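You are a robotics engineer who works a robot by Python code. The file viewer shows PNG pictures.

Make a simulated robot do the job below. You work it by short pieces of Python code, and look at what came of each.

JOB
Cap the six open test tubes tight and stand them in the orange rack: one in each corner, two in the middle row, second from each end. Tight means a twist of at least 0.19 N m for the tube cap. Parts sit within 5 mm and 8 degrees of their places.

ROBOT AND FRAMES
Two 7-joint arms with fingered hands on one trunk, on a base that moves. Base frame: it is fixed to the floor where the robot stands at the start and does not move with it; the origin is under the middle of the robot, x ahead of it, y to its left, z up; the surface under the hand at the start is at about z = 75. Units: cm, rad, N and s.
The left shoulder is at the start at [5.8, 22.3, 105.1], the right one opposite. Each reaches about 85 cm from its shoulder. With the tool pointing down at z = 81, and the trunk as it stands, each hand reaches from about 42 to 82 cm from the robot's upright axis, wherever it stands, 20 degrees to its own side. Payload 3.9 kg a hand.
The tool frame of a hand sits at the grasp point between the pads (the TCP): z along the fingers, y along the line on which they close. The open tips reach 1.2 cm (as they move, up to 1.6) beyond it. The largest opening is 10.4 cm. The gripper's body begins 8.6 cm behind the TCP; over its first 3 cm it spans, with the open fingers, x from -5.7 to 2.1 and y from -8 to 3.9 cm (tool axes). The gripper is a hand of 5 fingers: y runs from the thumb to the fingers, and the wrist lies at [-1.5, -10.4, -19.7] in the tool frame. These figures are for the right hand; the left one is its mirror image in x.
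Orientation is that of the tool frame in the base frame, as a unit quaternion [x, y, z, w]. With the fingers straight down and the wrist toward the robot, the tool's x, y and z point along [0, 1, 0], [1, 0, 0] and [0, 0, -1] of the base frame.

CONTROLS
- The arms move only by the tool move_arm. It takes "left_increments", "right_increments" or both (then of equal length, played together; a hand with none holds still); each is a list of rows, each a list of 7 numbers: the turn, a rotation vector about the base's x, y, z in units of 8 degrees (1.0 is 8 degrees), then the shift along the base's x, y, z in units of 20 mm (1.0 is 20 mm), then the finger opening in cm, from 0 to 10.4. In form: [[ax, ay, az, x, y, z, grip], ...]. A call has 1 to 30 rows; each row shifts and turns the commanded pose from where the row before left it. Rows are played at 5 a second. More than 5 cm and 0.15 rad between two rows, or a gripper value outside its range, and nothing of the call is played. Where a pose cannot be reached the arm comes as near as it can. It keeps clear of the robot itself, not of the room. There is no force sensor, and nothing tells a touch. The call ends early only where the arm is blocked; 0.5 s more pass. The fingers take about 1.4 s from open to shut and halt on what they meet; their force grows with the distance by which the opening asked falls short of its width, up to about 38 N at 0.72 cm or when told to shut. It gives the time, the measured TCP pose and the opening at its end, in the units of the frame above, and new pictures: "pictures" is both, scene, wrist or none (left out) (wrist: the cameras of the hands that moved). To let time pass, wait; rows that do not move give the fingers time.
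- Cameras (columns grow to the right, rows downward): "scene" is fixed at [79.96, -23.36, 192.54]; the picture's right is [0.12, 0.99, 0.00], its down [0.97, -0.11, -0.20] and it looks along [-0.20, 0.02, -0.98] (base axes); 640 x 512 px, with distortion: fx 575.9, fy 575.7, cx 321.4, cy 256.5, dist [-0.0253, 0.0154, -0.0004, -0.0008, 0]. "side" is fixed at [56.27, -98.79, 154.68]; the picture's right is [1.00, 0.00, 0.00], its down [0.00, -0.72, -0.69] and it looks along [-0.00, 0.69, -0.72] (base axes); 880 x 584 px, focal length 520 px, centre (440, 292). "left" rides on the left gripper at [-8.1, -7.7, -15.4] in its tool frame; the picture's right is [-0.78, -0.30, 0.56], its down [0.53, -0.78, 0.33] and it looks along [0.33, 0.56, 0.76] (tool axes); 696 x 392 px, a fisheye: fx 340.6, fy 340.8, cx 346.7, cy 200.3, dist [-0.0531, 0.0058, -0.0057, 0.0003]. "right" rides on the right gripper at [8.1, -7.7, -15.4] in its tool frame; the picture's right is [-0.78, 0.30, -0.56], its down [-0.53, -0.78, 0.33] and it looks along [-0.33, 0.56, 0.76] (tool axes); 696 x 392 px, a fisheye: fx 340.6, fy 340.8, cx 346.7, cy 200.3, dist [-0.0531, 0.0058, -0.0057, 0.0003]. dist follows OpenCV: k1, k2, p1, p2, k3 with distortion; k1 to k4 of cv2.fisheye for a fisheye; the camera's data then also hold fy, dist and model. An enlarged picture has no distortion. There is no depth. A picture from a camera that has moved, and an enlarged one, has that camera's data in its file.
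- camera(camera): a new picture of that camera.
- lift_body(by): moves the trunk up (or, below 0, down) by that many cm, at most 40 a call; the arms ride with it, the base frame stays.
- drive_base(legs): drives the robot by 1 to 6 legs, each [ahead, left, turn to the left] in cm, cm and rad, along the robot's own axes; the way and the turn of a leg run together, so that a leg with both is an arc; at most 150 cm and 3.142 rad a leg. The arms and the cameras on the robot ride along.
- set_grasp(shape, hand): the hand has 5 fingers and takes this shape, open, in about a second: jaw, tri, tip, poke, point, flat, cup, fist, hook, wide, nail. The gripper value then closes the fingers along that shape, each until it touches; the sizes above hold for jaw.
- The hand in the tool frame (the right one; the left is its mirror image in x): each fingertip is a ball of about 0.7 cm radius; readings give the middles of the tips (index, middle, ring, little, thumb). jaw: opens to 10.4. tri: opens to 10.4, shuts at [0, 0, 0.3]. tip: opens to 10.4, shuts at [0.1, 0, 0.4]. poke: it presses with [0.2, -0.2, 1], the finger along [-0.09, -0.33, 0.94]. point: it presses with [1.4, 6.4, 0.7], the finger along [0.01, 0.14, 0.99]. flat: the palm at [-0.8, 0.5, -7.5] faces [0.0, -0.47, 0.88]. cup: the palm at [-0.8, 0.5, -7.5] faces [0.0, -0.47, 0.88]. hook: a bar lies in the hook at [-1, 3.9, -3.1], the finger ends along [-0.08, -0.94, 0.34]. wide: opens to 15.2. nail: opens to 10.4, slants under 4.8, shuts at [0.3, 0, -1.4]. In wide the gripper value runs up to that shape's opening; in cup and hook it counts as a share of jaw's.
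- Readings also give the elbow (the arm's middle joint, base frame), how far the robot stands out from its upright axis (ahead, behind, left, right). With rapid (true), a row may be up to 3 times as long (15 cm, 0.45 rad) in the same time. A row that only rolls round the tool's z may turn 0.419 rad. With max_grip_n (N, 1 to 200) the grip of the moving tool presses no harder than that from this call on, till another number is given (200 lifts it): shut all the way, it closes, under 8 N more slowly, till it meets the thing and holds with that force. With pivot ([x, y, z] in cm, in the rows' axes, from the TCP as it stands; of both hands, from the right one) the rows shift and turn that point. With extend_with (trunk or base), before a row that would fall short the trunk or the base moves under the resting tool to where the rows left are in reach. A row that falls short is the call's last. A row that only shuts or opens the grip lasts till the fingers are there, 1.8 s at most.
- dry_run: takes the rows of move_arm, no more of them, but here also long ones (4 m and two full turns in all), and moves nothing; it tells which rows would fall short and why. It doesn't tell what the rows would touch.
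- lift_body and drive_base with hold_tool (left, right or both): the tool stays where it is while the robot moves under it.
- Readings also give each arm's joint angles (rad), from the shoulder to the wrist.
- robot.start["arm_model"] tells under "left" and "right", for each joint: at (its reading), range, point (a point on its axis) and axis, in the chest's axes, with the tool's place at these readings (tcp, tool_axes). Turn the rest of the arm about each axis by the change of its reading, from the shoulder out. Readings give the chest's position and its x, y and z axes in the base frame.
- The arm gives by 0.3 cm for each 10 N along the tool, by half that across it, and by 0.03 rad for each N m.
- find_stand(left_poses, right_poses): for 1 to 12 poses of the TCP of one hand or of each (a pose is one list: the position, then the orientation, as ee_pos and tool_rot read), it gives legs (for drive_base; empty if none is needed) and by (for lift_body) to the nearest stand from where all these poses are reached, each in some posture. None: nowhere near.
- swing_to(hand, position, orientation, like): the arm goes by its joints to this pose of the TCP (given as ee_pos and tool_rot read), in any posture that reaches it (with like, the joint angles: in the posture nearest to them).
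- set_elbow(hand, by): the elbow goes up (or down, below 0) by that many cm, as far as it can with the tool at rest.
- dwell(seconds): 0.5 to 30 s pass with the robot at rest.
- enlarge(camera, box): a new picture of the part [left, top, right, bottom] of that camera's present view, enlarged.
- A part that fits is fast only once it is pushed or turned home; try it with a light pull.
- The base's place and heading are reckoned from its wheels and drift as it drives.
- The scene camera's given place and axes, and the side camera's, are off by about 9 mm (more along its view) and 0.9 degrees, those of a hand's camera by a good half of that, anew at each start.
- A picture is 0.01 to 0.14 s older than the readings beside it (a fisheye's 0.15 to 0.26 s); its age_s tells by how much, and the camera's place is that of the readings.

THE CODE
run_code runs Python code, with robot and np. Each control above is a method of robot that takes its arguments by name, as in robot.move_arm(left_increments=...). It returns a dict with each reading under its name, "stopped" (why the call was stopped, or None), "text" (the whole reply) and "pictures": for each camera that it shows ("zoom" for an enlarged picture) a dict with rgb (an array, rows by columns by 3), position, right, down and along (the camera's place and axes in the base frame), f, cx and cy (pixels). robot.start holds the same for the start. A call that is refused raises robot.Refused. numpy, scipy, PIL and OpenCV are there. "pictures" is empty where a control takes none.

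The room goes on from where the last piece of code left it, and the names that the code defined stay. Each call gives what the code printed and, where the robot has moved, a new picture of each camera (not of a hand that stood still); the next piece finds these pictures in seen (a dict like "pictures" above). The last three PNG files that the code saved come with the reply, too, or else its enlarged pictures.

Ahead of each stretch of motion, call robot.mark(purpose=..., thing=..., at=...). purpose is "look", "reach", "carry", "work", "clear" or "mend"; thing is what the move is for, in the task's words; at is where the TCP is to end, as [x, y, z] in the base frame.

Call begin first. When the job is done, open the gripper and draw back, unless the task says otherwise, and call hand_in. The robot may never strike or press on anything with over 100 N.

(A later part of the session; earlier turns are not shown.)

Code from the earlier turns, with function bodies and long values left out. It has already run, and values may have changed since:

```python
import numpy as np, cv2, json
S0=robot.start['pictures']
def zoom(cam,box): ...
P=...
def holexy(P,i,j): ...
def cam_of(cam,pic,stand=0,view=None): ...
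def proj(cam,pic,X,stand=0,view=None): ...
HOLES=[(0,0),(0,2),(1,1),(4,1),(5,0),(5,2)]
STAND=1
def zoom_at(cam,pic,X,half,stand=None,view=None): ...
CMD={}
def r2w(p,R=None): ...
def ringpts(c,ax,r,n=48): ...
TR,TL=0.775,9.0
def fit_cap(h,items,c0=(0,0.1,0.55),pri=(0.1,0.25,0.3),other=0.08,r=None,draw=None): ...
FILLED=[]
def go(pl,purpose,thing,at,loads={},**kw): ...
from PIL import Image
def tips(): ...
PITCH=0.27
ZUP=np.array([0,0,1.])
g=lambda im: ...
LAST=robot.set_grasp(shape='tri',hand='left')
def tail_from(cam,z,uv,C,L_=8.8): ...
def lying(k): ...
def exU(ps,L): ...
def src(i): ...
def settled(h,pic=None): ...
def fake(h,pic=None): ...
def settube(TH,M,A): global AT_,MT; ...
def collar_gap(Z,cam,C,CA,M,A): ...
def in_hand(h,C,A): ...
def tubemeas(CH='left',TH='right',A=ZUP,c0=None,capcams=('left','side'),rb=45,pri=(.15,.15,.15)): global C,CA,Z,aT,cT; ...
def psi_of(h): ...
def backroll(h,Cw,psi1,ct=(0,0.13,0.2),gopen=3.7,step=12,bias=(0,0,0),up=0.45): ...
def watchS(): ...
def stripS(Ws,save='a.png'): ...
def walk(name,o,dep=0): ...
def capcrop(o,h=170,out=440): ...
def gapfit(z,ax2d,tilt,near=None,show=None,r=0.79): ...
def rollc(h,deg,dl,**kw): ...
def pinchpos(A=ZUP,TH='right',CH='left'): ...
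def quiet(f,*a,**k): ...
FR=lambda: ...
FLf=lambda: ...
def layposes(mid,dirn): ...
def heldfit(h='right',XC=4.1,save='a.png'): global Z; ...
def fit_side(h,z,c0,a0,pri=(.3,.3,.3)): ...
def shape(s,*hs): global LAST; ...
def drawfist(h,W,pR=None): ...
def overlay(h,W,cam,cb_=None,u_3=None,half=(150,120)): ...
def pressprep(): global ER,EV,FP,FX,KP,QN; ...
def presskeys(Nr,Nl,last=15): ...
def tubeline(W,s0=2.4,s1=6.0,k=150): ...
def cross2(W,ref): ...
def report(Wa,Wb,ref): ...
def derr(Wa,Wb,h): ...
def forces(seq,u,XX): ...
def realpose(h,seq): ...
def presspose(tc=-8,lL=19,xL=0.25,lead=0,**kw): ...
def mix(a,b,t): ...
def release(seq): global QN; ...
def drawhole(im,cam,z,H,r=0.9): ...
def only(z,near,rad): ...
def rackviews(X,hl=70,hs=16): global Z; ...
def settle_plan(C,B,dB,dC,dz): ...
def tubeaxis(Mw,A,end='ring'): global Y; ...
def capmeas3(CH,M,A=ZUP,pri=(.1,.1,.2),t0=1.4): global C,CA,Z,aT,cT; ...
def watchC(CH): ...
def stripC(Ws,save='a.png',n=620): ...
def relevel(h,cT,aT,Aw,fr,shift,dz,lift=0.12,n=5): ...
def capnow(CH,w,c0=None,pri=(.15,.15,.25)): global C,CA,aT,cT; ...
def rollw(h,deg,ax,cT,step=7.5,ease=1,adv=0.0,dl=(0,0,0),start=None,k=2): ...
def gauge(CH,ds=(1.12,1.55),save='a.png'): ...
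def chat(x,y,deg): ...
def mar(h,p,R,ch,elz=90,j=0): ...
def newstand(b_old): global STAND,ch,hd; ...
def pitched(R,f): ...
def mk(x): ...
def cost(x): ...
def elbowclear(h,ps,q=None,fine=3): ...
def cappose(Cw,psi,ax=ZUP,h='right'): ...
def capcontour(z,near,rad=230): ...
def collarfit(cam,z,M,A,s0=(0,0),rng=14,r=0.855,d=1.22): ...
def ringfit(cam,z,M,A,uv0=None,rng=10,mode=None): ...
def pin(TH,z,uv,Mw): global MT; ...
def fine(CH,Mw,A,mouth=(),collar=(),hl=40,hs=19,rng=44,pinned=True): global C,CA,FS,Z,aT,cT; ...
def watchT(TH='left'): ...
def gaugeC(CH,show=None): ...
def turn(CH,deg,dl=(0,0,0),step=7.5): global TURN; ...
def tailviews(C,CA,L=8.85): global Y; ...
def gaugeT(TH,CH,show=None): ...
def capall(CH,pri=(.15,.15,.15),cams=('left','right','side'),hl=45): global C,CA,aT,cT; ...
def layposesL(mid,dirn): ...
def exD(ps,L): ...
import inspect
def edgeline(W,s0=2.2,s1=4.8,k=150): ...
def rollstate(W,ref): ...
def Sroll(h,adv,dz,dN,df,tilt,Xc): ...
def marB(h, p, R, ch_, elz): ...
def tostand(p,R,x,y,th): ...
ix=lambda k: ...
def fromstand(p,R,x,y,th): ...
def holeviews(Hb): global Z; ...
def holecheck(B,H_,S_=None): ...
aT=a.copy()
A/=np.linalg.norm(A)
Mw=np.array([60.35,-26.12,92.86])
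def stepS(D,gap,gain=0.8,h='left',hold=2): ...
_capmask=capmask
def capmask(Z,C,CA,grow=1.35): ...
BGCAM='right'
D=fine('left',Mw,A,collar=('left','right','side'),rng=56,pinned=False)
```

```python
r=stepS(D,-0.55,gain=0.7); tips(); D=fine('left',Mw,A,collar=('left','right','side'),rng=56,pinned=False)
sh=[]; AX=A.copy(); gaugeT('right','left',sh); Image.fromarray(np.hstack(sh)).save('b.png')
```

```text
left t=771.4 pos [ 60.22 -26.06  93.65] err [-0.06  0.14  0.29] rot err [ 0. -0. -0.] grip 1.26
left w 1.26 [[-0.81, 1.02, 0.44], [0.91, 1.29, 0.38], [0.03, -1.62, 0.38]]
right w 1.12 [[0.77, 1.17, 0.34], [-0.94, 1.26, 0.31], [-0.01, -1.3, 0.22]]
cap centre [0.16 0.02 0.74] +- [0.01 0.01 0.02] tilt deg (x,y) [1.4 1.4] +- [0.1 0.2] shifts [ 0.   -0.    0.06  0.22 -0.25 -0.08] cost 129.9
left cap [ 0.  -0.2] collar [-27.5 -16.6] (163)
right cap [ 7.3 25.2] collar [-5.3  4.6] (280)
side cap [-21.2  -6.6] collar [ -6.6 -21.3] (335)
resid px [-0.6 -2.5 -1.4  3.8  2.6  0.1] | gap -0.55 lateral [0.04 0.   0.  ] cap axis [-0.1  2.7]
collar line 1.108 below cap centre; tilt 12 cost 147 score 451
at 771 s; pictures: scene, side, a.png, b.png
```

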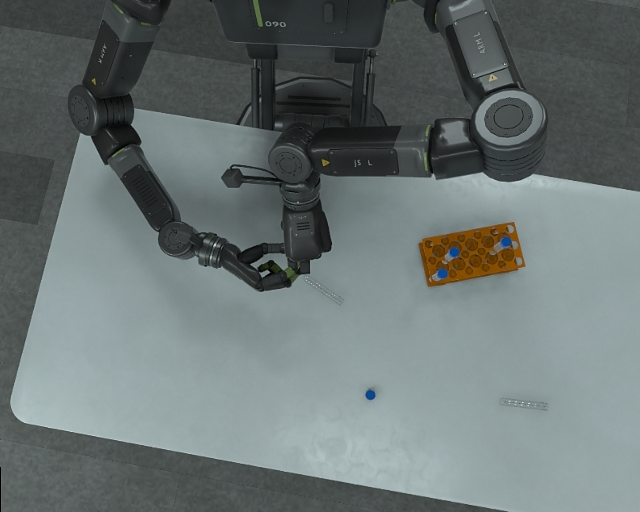

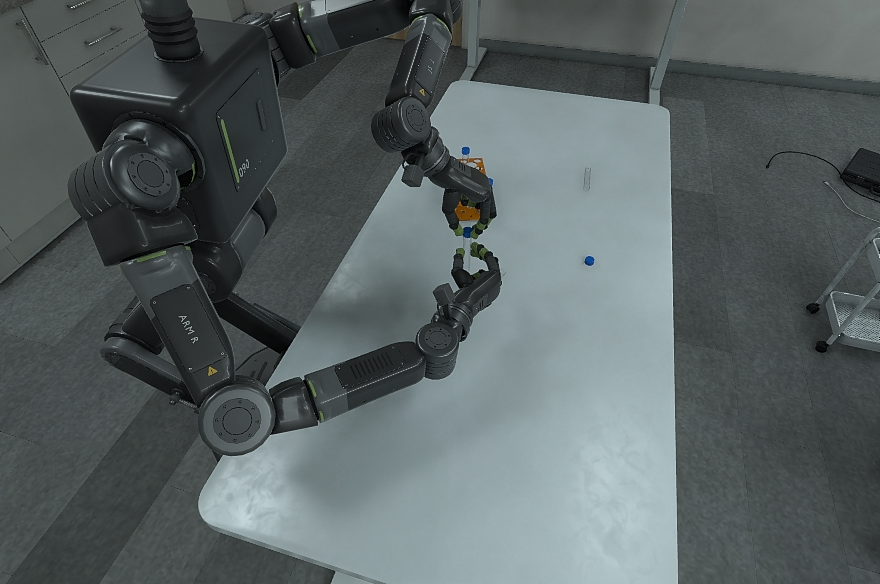

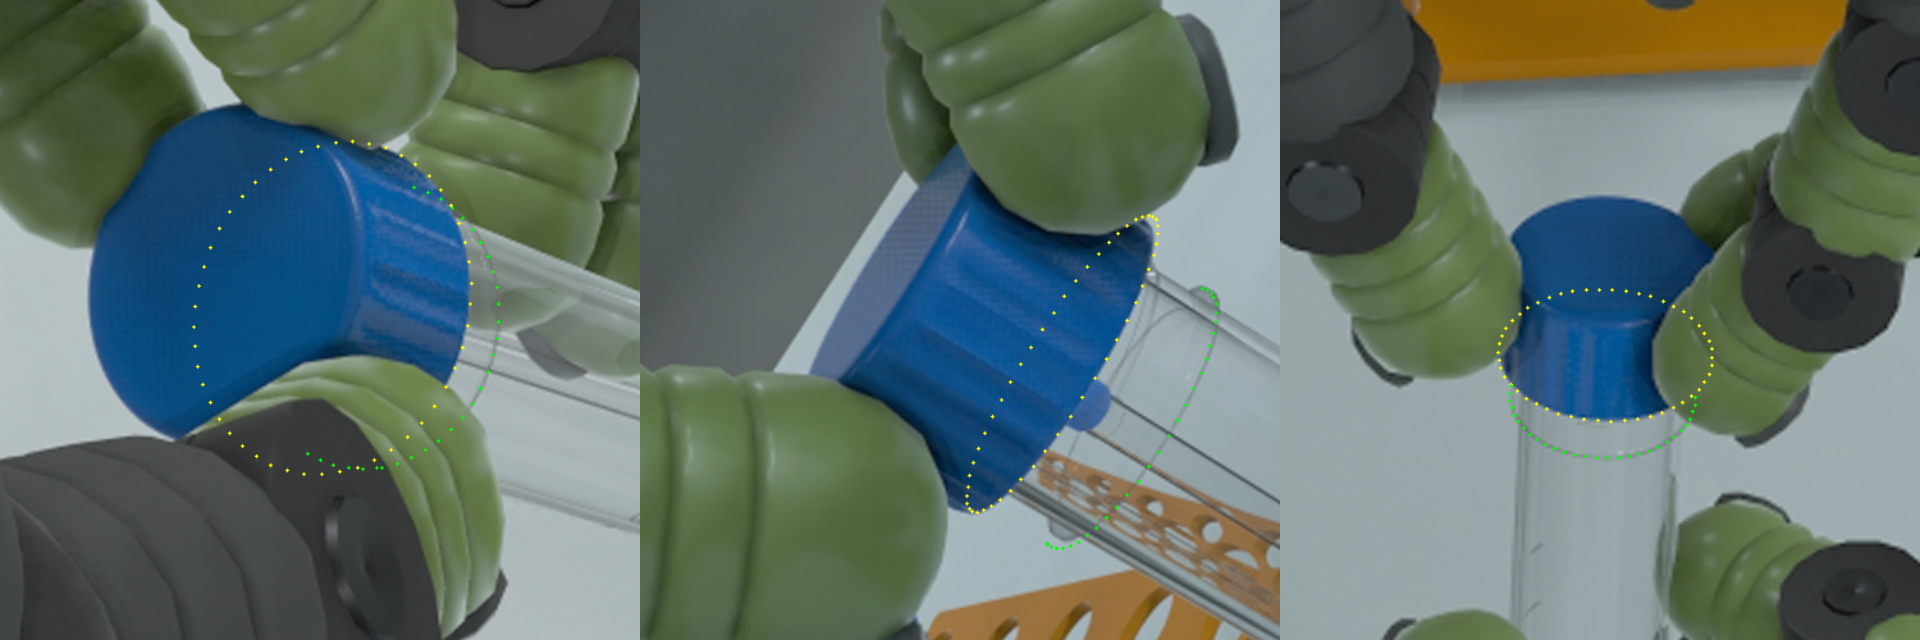

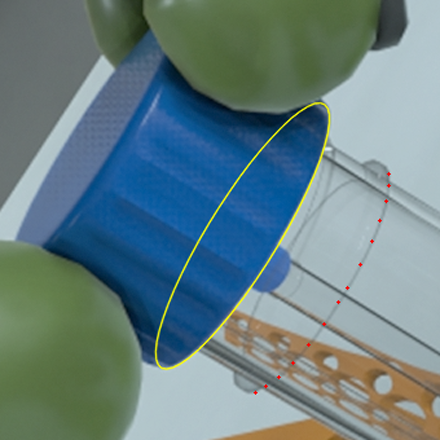

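```python
aT=np.array([0.0,0.035,-1.0]) if False else aT
AX=np.array([0,0.004,1.0]); AX/=np.linalg.norm(AX); TURN=0; Ws=[watchT('right')]; G=[]; cT=np.array([0.165,0.02,0.74])
def gaugeM(TH,CH,show=None):
    p,R=settled(CH); X=p+R@cT; z=zoom_at(TH,robot.camera(camera=TH)['pictures'][TH],X-ZUP*0.5,48); u=proj(TH,z,np.array([X,X-AX]),STAND); ax=u[1]-u[0]; ax/=np.linalg.norm(ax)
    zm=capmask({k:z for k in('left','right','side')},X,AX,1.5)[TH] if False else z
    return gapfit(zm,ax,14,near=u[0],show=show,r=0.855)
def turn(CH,deg,dl=(0,0,0),step=7.5):
    global TURN
    TH='left' if CH=='right' else 'right'
    pl={CH:rollw(CH,deg,AX,cT,adv=PITCH*deg/360,dl=dl,step=step)}; r=go(pl,'work','tube cap',pl[CH][-1][0]); tips(); TURN+=deg
    Ws.append(watchT(TH)); stripC(Ws[-2:],'b.png'); sh=[]
    try: G.append(gaugeT(TH,CH,sh)); gaugeC(CH,sh)
    except Exception as e: print(e)
    if sh: Image.fromarray(np.hstack(sh)).save('a.png')
    for h in('left','right'):
        p,R=settled(h); pc,Rc=r2w(*CMD[h]); print(h,p-pc)
    print('turned',TURN,'psi',psi_of(CH),LAST[CH+'_joint angles'])
turn('left',55)
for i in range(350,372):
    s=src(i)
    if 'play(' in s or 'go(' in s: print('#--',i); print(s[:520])
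```

```text
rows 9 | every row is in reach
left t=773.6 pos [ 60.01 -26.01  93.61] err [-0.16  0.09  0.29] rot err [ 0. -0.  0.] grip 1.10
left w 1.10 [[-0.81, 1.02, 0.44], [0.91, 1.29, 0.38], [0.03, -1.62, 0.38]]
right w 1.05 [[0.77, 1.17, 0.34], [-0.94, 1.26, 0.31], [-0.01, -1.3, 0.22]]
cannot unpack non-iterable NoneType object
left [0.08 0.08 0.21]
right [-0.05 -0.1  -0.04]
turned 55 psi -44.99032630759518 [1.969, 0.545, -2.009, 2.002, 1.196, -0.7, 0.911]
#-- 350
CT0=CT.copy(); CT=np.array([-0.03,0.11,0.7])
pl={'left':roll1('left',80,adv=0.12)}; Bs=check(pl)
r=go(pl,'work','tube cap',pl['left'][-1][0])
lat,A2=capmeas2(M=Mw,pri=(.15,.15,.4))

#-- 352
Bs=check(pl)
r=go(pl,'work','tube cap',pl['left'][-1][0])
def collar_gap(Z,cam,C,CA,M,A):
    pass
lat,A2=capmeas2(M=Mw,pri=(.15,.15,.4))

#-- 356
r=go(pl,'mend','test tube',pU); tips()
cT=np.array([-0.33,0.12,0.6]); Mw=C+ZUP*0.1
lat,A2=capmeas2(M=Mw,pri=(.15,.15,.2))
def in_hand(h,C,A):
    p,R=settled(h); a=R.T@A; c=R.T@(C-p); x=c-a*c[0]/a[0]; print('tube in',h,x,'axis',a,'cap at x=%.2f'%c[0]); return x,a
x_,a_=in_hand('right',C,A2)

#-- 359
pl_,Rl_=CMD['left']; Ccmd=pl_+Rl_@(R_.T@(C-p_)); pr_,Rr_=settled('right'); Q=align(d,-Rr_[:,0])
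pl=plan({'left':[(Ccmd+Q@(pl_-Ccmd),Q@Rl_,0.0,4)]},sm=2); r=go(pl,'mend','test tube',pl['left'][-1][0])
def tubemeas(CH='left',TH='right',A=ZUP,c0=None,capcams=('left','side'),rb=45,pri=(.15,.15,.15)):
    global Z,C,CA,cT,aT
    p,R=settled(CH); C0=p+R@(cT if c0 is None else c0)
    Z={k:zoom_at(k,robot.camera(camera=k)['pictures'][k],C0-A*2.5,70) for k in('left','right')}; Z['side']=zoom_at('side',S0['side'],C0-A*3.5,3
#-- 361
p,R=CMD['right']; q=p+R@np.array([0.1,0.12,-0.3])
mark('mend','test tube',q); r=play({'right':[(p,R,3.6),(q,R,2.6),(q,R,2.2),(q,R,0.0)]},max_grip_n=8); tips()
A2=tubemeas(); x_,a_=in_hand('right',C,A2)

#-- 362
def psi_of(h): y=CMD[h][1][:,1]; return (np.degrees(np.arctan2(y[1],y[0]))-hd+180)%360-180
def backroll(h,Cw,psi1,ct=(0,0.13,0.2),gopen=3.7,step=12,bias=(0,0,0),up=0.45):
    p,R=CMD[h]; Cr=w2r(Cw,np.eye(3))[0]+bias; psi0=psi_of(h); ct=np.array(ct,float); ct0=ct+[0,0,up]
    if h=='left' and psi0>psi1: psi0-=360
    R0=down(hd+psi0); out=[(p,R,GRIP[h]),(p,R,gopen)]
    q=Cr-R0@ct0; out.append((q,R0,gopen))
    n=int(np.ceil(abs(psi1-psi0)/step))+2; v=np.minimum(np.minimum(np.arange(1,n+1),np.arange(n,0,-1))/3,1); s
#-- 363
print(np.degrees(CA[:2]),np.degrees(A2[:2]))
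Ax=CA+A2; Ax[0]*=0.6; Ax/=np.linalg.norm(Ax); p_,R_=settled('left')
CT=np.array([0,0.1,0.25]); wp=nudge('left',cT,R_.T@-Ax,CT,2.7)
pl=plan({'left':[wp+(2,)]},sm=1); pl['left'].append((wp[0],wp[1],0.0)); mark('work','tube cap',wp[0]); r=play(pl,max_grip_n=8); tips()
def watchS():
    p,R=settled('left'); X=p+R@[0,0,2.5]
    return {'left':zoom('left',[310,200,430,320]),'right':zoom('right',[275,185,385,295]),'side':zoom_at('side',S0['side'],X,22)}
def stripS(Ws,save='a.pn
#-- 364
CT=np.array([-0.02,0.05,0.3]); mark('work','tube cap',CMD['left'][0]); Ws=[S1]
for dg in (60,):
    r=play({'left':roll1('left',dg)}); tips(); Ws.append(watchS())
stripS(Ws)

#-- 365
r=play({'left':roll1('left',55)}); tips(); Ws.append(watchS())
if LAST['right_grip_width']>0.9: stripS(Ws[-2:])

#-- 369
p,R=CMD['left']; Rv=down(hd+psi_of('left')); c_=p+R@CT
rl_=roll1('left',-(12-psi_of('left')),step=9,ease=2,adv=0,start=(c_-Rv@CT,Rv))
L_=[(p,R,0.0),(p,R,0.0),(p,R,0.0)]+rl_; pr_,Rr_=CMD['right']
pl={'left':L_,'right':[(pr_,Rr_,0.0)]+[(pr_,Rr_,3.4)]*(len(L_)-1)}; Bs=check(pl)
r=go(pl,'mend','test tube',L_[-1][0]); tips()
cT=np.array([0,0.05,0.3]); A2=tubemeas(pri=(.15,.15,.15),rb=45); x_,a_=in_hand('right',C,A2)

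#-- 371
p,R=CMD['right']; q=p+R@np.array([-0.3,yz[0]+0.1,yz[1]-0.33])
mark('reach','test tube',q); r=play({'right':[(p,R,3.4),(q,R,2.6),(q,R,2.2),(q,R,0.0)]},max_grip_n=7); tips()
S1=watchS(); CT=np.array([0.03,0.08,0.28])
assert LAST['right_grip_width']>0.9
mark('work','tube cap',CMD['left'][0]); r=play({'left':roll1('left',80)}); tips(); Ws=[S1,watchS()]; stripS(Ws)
at 774 s; pictures: scene, left, side, b.png
```

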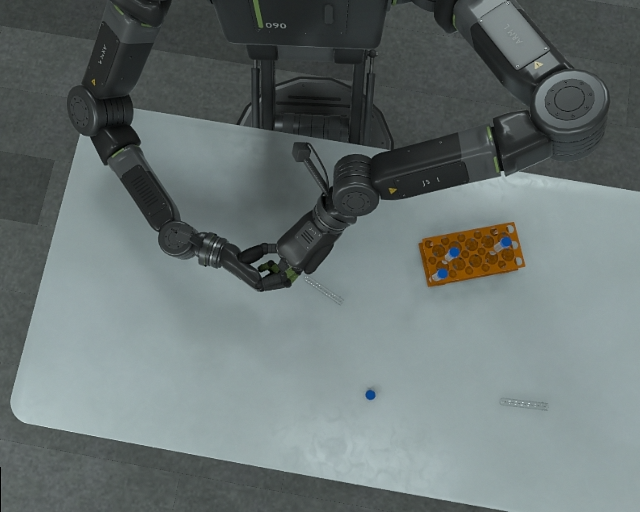

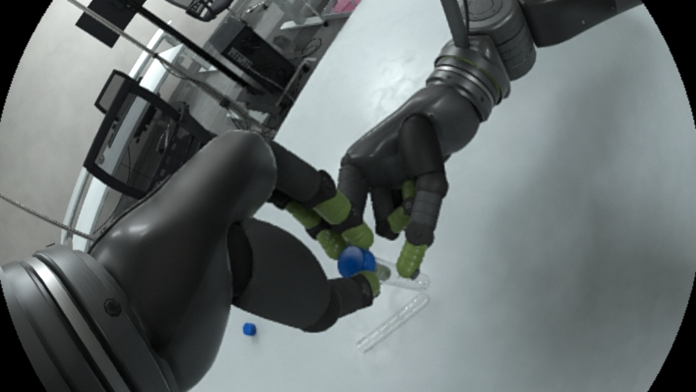

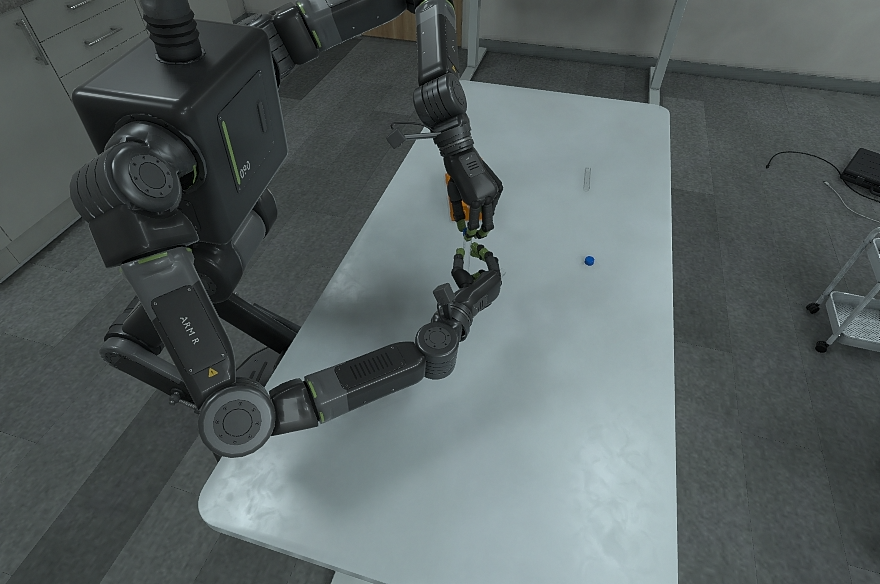

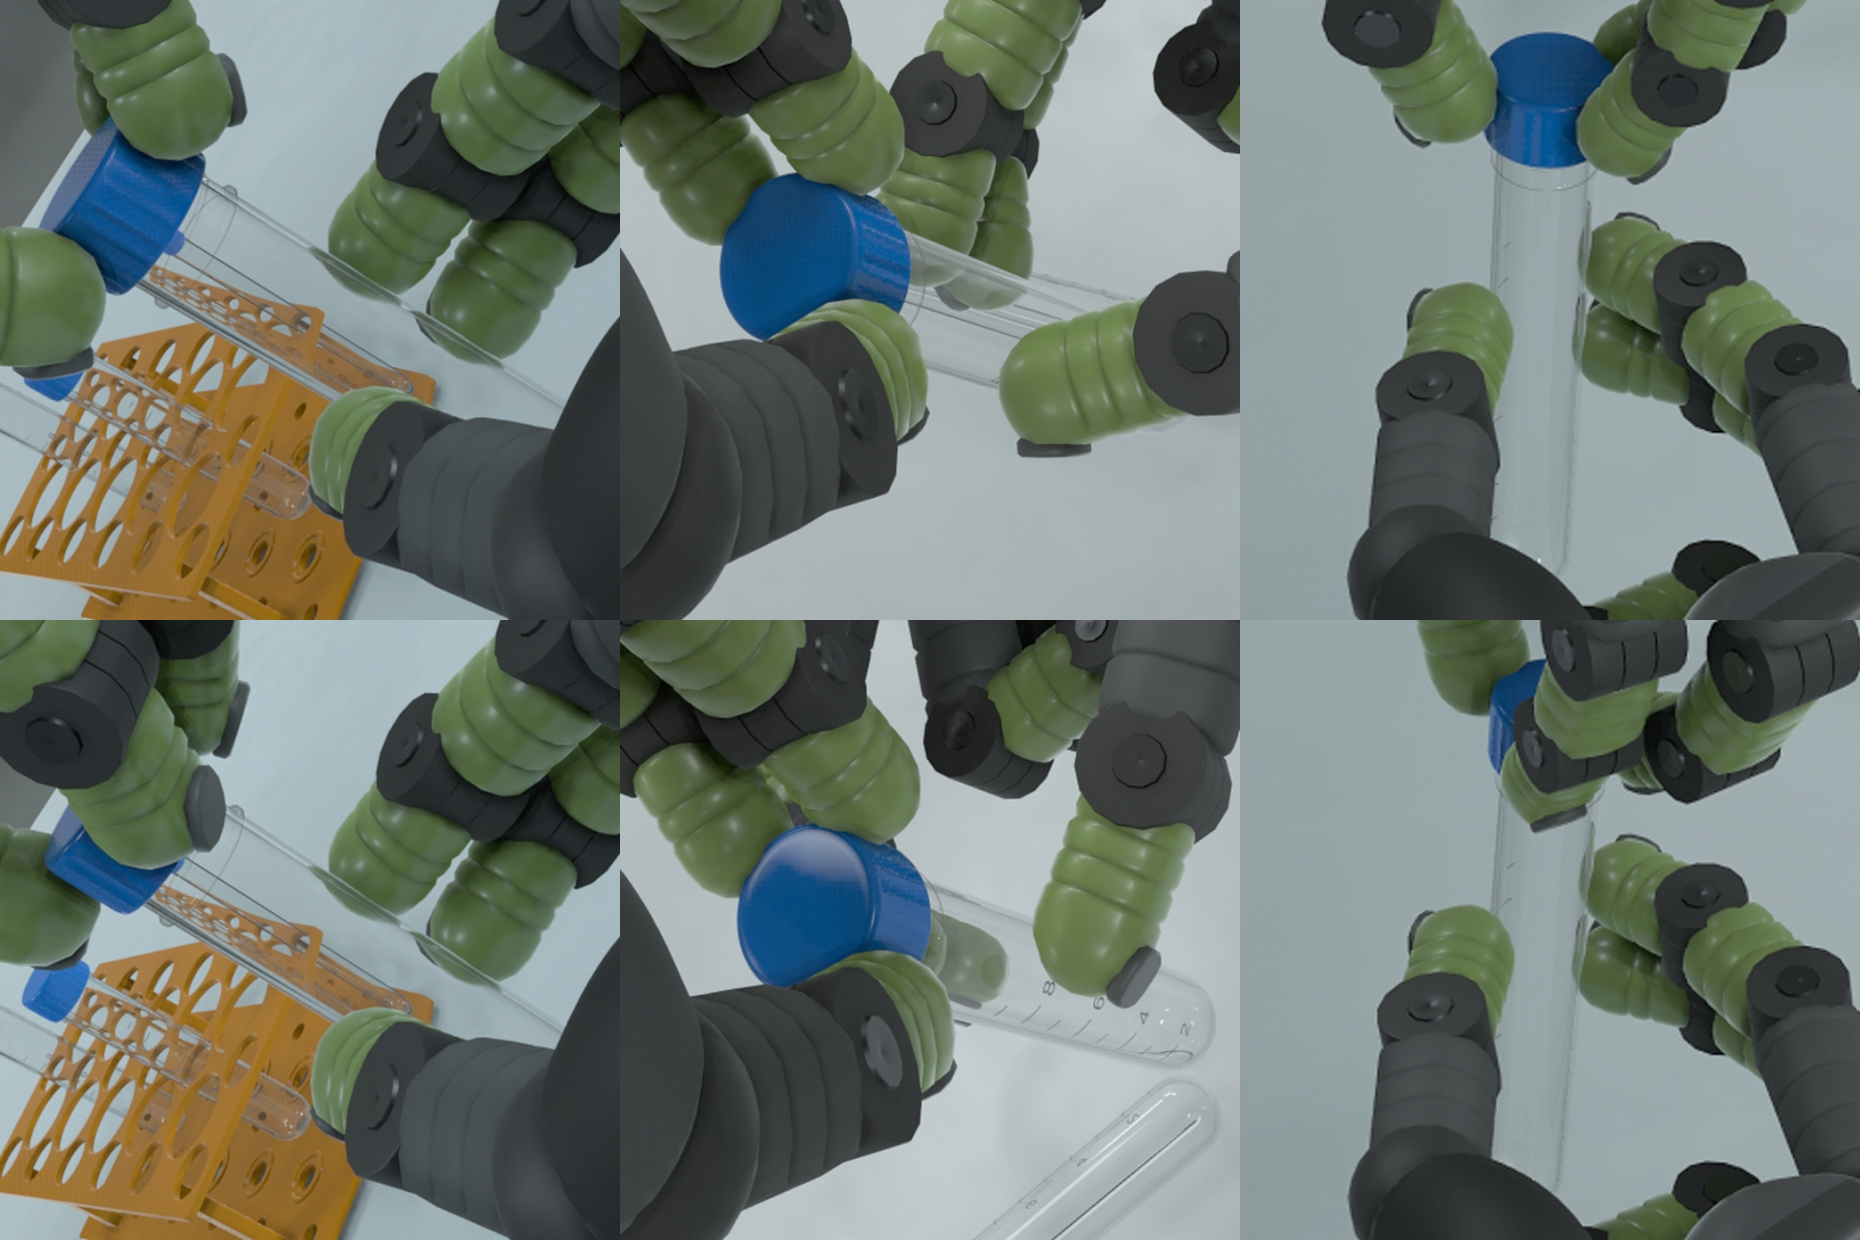

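```python
def turn(CH,deg,dl=(0,0,0),step=7.5):
    global TURN
    TH='left' if CH=='right' else 'right'
    pl={CH:rollw(CH,deg,AX,cT,adv=PITCH*deg/360,dl=dl,step=step)}; r=go(pl,'work','tube cap',pl[CH][-1][0]); tips(); TURN+=deg
    Ws.append(watchT(TH)); stripC(Ws[-2:],'b.png'); sh=[]
    for f in (lambda:gaugeT(TH,CH,sh),lambda:gaugeC(CH,sh)):
        try: G.append(f())
        except Exception as e: print(e)
    if sh: Image.fromarray(np.hstack(sh)).save('a.png')
    for h in('left','right'):
        p,R=settled(h); pc,Rc=r2w(*CMD[h]); print(h,p-pc)
    print('turned',TURN,'psi',psi_of(CH),LAST[CH+'_joint angles'])
turn('left',55)
```

```text
rows 9 | every row is in reach
left t=776.4 pos [ 60.14 -25.93  93.16] err [-0.05  0.03 -0.12] rot err [-0.  0. -0.] grip 1.22
left w 1.22 [[-0.78, 0.88, 0.42], [0.91, 1.29, 0.38], [0.15, -1.59, 0.25]]
right w 0.80 [[0.96, 0.83, 0.4], [-0.94, 0.93, 0.28], [0.15, -0.6, 0.11]]
cannot unpack non-iterable NoneType object
collar line 1.200 below cap centre; tilt 53 cost 85 score 38
left [-0.02  0.25  0.05]
right [-0.08 -0.11 -0.02]
turned 110 psi -99.99627136532207 [1.677, 0.534, -1.695, 1.597, 2.128, -0.983, -0.866]
at 776 s; pictures: scene, left, side, b.png, a.png
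```

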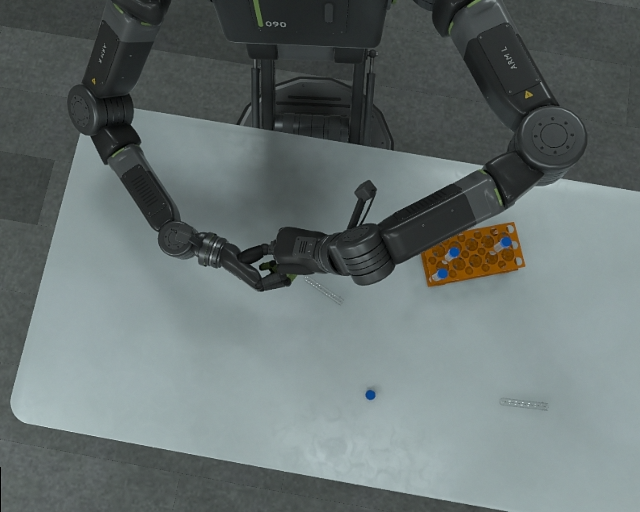

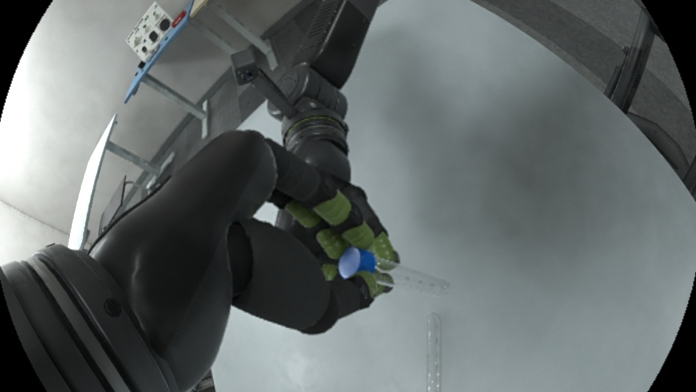

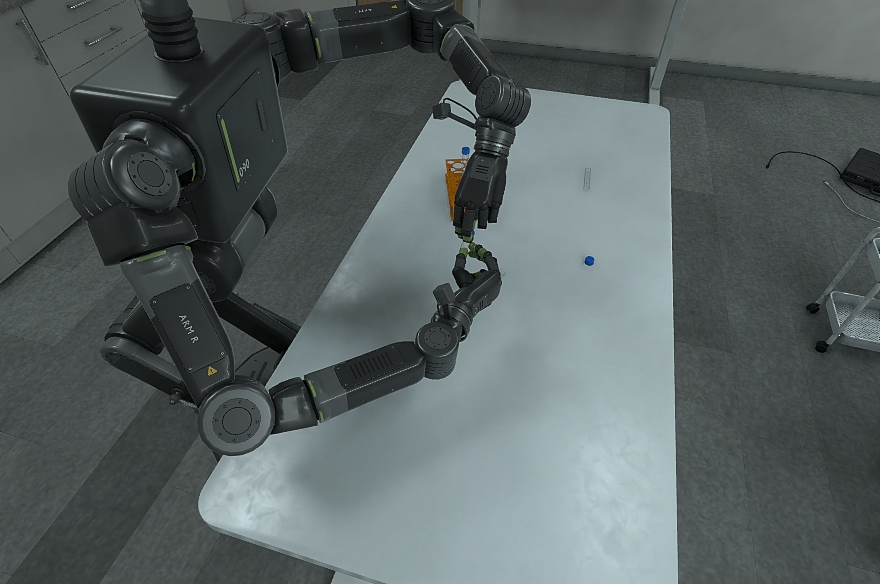

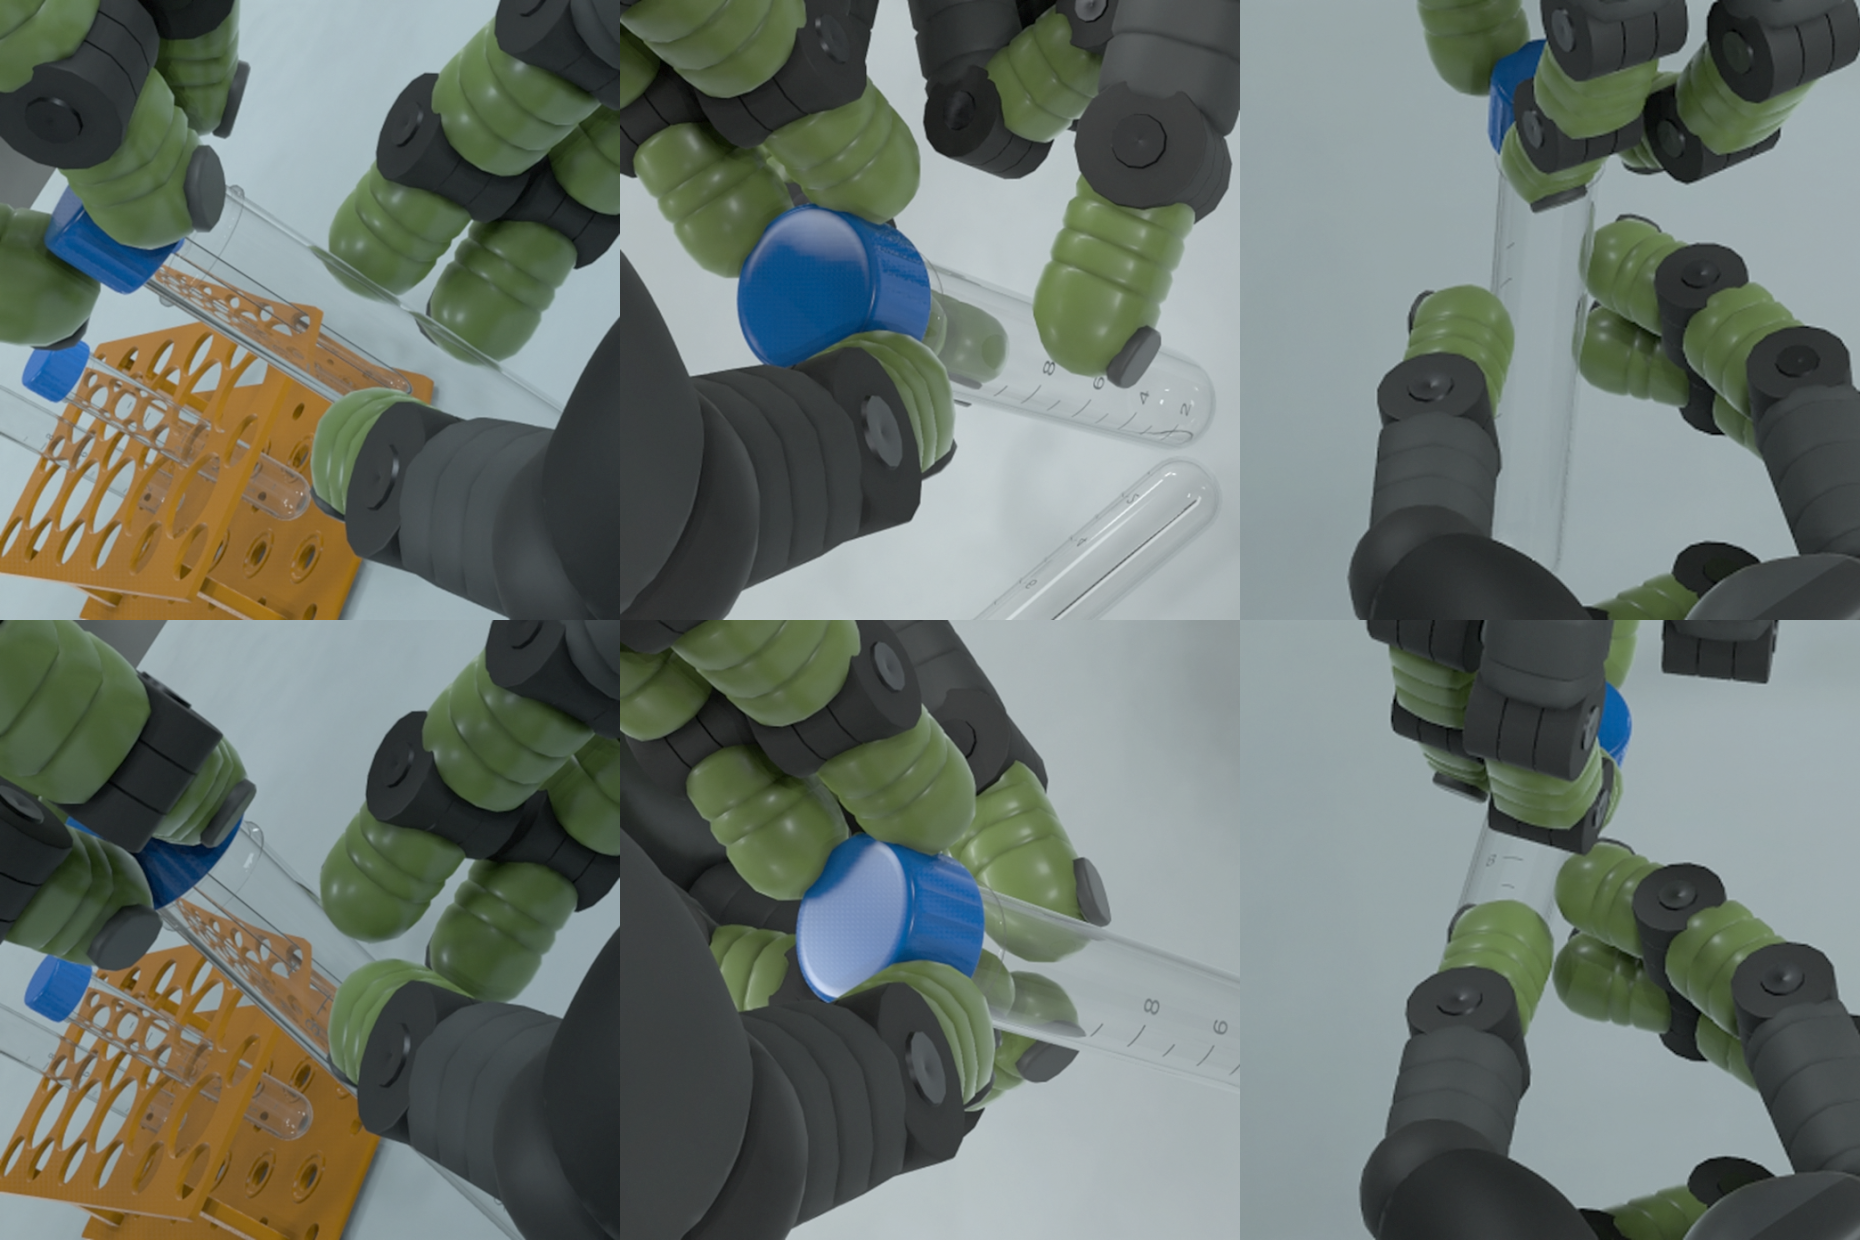

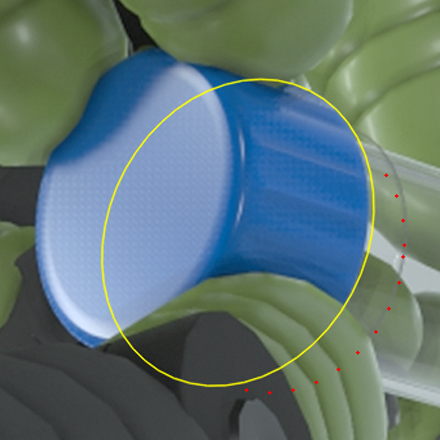

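```python
p_,R_=settled('left'); X=p_+R_@cT
Y={k:zoom_at(k,robot.camera(camera=k)['pictures'][k],X-ZUP*3.3+[-1,0.5,0],80) for k in('left','right')}; Y['side']=zoom_at('side',S0['side'],X-ZUP*4.4+[-1,0,0],30); Y['scene']=zoom_at('scene',S0['scene'],X-ZUP*4.4+[-1,0,0],30)
Image.fromarray(np.hstack([g(Y['left']['rgb']),g(Y['right']['rgb'])])).save('a.png'); Image.fromarray(np.hstack([g(Y['scene']['rgb']),g(Y['side']['rgb'])[36:548]])).save('b.png')
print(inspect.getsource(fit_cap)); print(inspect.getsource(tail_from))
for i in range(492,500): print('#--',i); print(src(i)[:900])
```

```text
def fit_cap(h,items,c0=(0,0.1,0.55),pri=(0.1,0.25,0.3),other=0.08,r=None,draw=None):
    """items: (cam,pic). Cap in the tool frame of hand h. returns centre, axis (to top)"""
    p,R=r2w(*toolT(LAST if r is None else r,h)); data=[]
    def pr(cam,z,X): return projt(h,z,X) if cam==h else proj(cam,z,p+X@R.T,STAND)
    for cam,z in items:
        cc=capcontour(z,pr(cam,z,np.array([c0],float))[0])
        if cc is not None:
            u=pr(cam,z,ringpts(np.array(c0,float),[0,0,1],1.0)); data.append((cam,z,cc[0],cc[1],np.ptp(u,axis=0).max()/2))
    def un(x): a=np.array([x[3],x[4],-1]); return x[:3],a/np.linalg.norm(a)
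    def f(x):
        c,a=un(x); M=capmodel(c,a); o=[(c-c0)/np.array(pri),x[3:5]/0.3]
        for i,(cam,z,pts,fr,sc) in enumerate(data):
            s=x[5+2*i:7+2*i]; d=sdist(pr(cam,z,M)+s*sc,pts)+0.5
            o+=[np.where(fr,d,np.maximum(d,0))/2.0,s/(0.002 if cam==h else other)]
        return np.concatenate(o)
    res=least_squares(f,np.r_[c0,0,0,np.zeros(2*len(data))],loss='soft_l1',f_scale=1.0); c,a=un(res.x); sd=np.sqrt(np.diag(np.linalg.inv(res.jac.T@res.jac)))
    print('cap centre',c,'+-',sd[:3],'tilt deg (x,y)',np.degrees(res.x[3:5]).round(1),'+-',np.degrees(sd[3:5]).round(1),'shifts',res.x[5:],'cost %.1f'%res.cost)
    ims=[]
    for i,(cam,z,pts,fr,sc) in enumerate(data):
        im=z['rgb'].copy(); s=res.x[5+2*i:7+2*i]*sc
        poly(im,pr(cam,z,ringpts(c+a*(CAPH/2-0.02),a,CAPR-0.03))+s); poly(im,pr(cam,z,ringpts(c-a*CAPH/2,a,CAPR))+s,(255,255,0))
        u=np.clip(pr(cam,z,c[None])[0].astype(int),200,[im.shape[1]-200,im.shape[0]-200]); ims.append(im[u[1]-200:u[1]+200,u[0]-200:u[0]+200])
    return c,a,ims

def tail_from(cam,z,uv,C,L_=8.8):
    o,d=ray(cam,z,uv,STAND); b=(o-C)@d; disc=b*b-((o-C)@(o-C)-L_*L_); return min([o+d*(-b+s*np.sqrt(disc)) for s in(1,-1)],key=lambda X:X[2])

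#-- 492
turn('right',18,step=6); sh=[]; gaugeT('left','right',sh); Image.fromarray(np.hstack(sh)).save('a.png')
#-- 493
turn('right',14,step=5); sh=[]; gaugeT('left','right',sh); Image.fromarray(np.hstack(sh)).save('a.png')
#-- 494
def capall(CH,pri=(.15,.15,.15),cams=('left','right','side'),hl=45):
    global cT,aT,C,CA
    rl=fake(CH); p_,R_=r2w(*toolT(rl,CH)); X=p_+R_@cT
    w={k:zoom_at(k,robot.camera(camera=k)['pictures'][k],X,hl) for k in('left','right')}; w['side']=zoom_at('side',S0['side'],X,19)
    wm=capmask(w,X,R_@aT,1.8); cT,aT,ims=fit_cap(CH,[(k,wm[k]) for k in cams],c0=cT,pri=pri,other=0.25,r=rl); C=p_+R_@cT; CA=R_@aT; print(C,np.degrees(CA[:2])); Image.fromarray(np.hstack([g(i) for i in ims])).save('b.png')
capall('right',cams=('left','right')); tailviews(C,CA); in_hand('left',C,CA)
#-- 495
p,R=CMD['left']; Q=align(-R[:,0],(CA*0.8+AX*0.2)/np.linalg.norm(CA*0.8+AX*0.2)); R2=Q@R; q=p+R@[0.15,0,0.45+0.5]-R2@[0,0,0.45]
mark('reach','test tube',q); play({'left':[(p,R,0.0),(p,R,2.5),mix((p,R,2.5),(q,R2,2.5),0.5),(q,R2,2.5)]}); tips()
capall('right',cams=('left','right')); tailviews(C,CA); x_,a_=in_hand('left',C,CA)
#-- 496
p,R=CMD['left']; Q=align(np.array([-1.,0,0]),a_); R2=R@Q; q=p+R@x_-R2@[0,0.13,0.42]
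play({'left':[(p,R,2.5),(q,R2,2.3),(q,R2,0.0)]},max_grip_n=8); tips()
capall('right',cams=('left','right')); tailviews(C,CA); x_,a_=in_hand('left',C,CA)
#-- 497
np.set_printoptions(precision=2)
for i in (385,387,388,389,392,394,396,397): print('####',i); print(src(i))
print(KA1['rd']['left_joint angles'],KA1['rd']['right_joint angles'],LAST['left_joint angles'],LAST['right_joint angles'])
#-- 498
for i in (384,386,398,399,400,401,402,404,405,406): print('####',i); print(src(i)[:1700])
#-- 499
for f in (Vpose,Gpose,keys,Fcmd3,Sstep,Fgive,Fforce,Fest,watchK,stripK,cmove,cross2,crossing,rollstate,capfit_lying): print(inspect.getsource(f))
at 776 s; pictures: a.png, b.png
```

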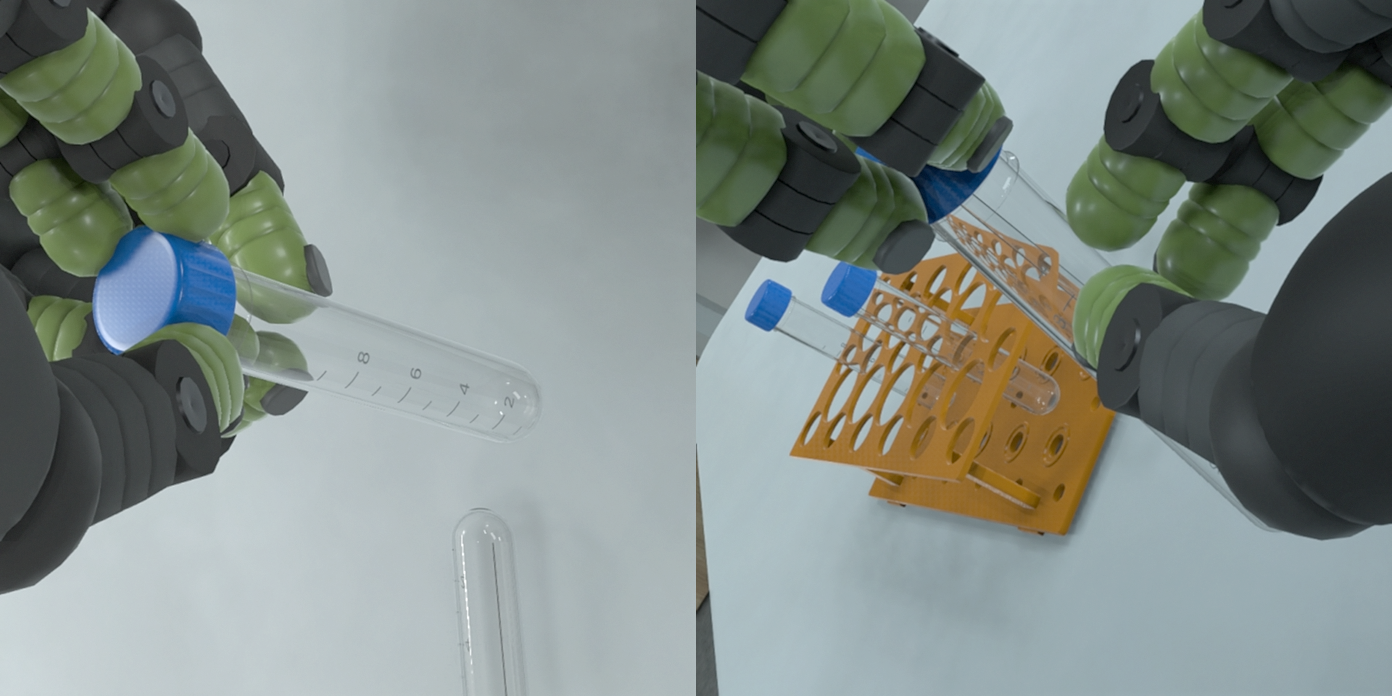

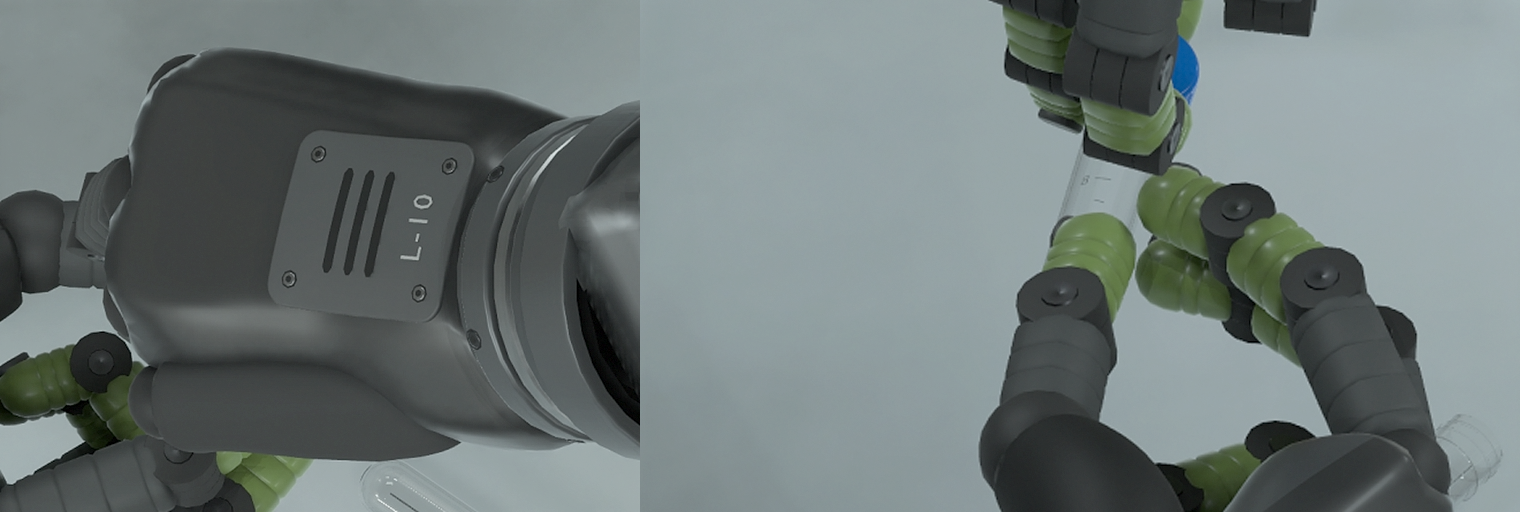

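```python
rl=fake('left'); z=zoom('left',[305,205,405,305]); zz=dict(z); a_=z['rgb'].astype(int); im=z['rgb'].copy(); m=(a_[...,2]-a_[...,0]>18)&(a_[...,2]>150); im[m]=(20,80,170); zz['rgb']=im
c,a,ims=fit_cap('left',[('left',zz)],c0=(0.1,0.05,0.7),pri=(.2,.2,.15),r=rl); C=p_+R_@c; CA=R_@a
B=tail_from('left',Y['left'],(503,402),C,9.05); AT=(C-B)/np.linalg.norm(C-B); print('C',C,'CA',np.degrees(CA[:2]),'B',B,'AT',np.degrees(AT[:2]),'in left',R_.T@AT)
x_,a_=in_hand('right',C,AT); print(LAST['right_fingertips'],LAST['left_fingertips'])
def drawtube2(k,z,C,AT):
    im=g(z['rgb'].copy())
    for q in proj(k,z,np.vstack([ringpts(C-AT*t,AT,TR,24) for t in(1.1,2.5,4.0,6,7.5,9.05)]),STAND): cv2.circle(im,tuple(np.round(q).astype(int)),1,(255,0,0),-1)
    return im
Image.fromarray(np.hstack([drawtube2('left',Y['left'],C,AT)[56:640],drawtube2('right',Y['right'],C,AT)[56:640],drawtube2('side',Y['side'],C,AT)[:,200:750]])).save('a.png'); Image.fromarray(np.hstack([g(z['rgb'])[150:550],g(ims[0])])).save('b.png')
```

```text
cap centre [ 0.11 -0.11  0.66] +- [0.04 0.03 0.08] tilt deg (x,y) [7.2 1.2] +- [4.8 8.6] shifts [0. 0.] cost 0.4
C [ 60.53 -25.76  92.66] CA [ 8.12 -1.82] B [ 59.12 -24.2   83.86] AT [ 8.94 -9.87] in left [ 0.18  0.15 -0.97]
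tube in right [ 0.   -0.22  1.86] axis [ 0.97  0.11 -0.2 ] cap at x=3.68
[[0.96, 0.83, 0.4], [-0.94, 0.93, 0.28], [-2.53, -0.66, -6.25], [-3.74, -0.73, -6.71], [0.15, -0.6, 0.11]] [[-0.78, 0.88, 0.42], [0.91, 1.29, 0.38], [2.57, -0.52, -6.44], [3.71, -0.63, -7.0], [0.15, -1.59, 0.25]]
at 776 s; pictures: a.png, b.png
```

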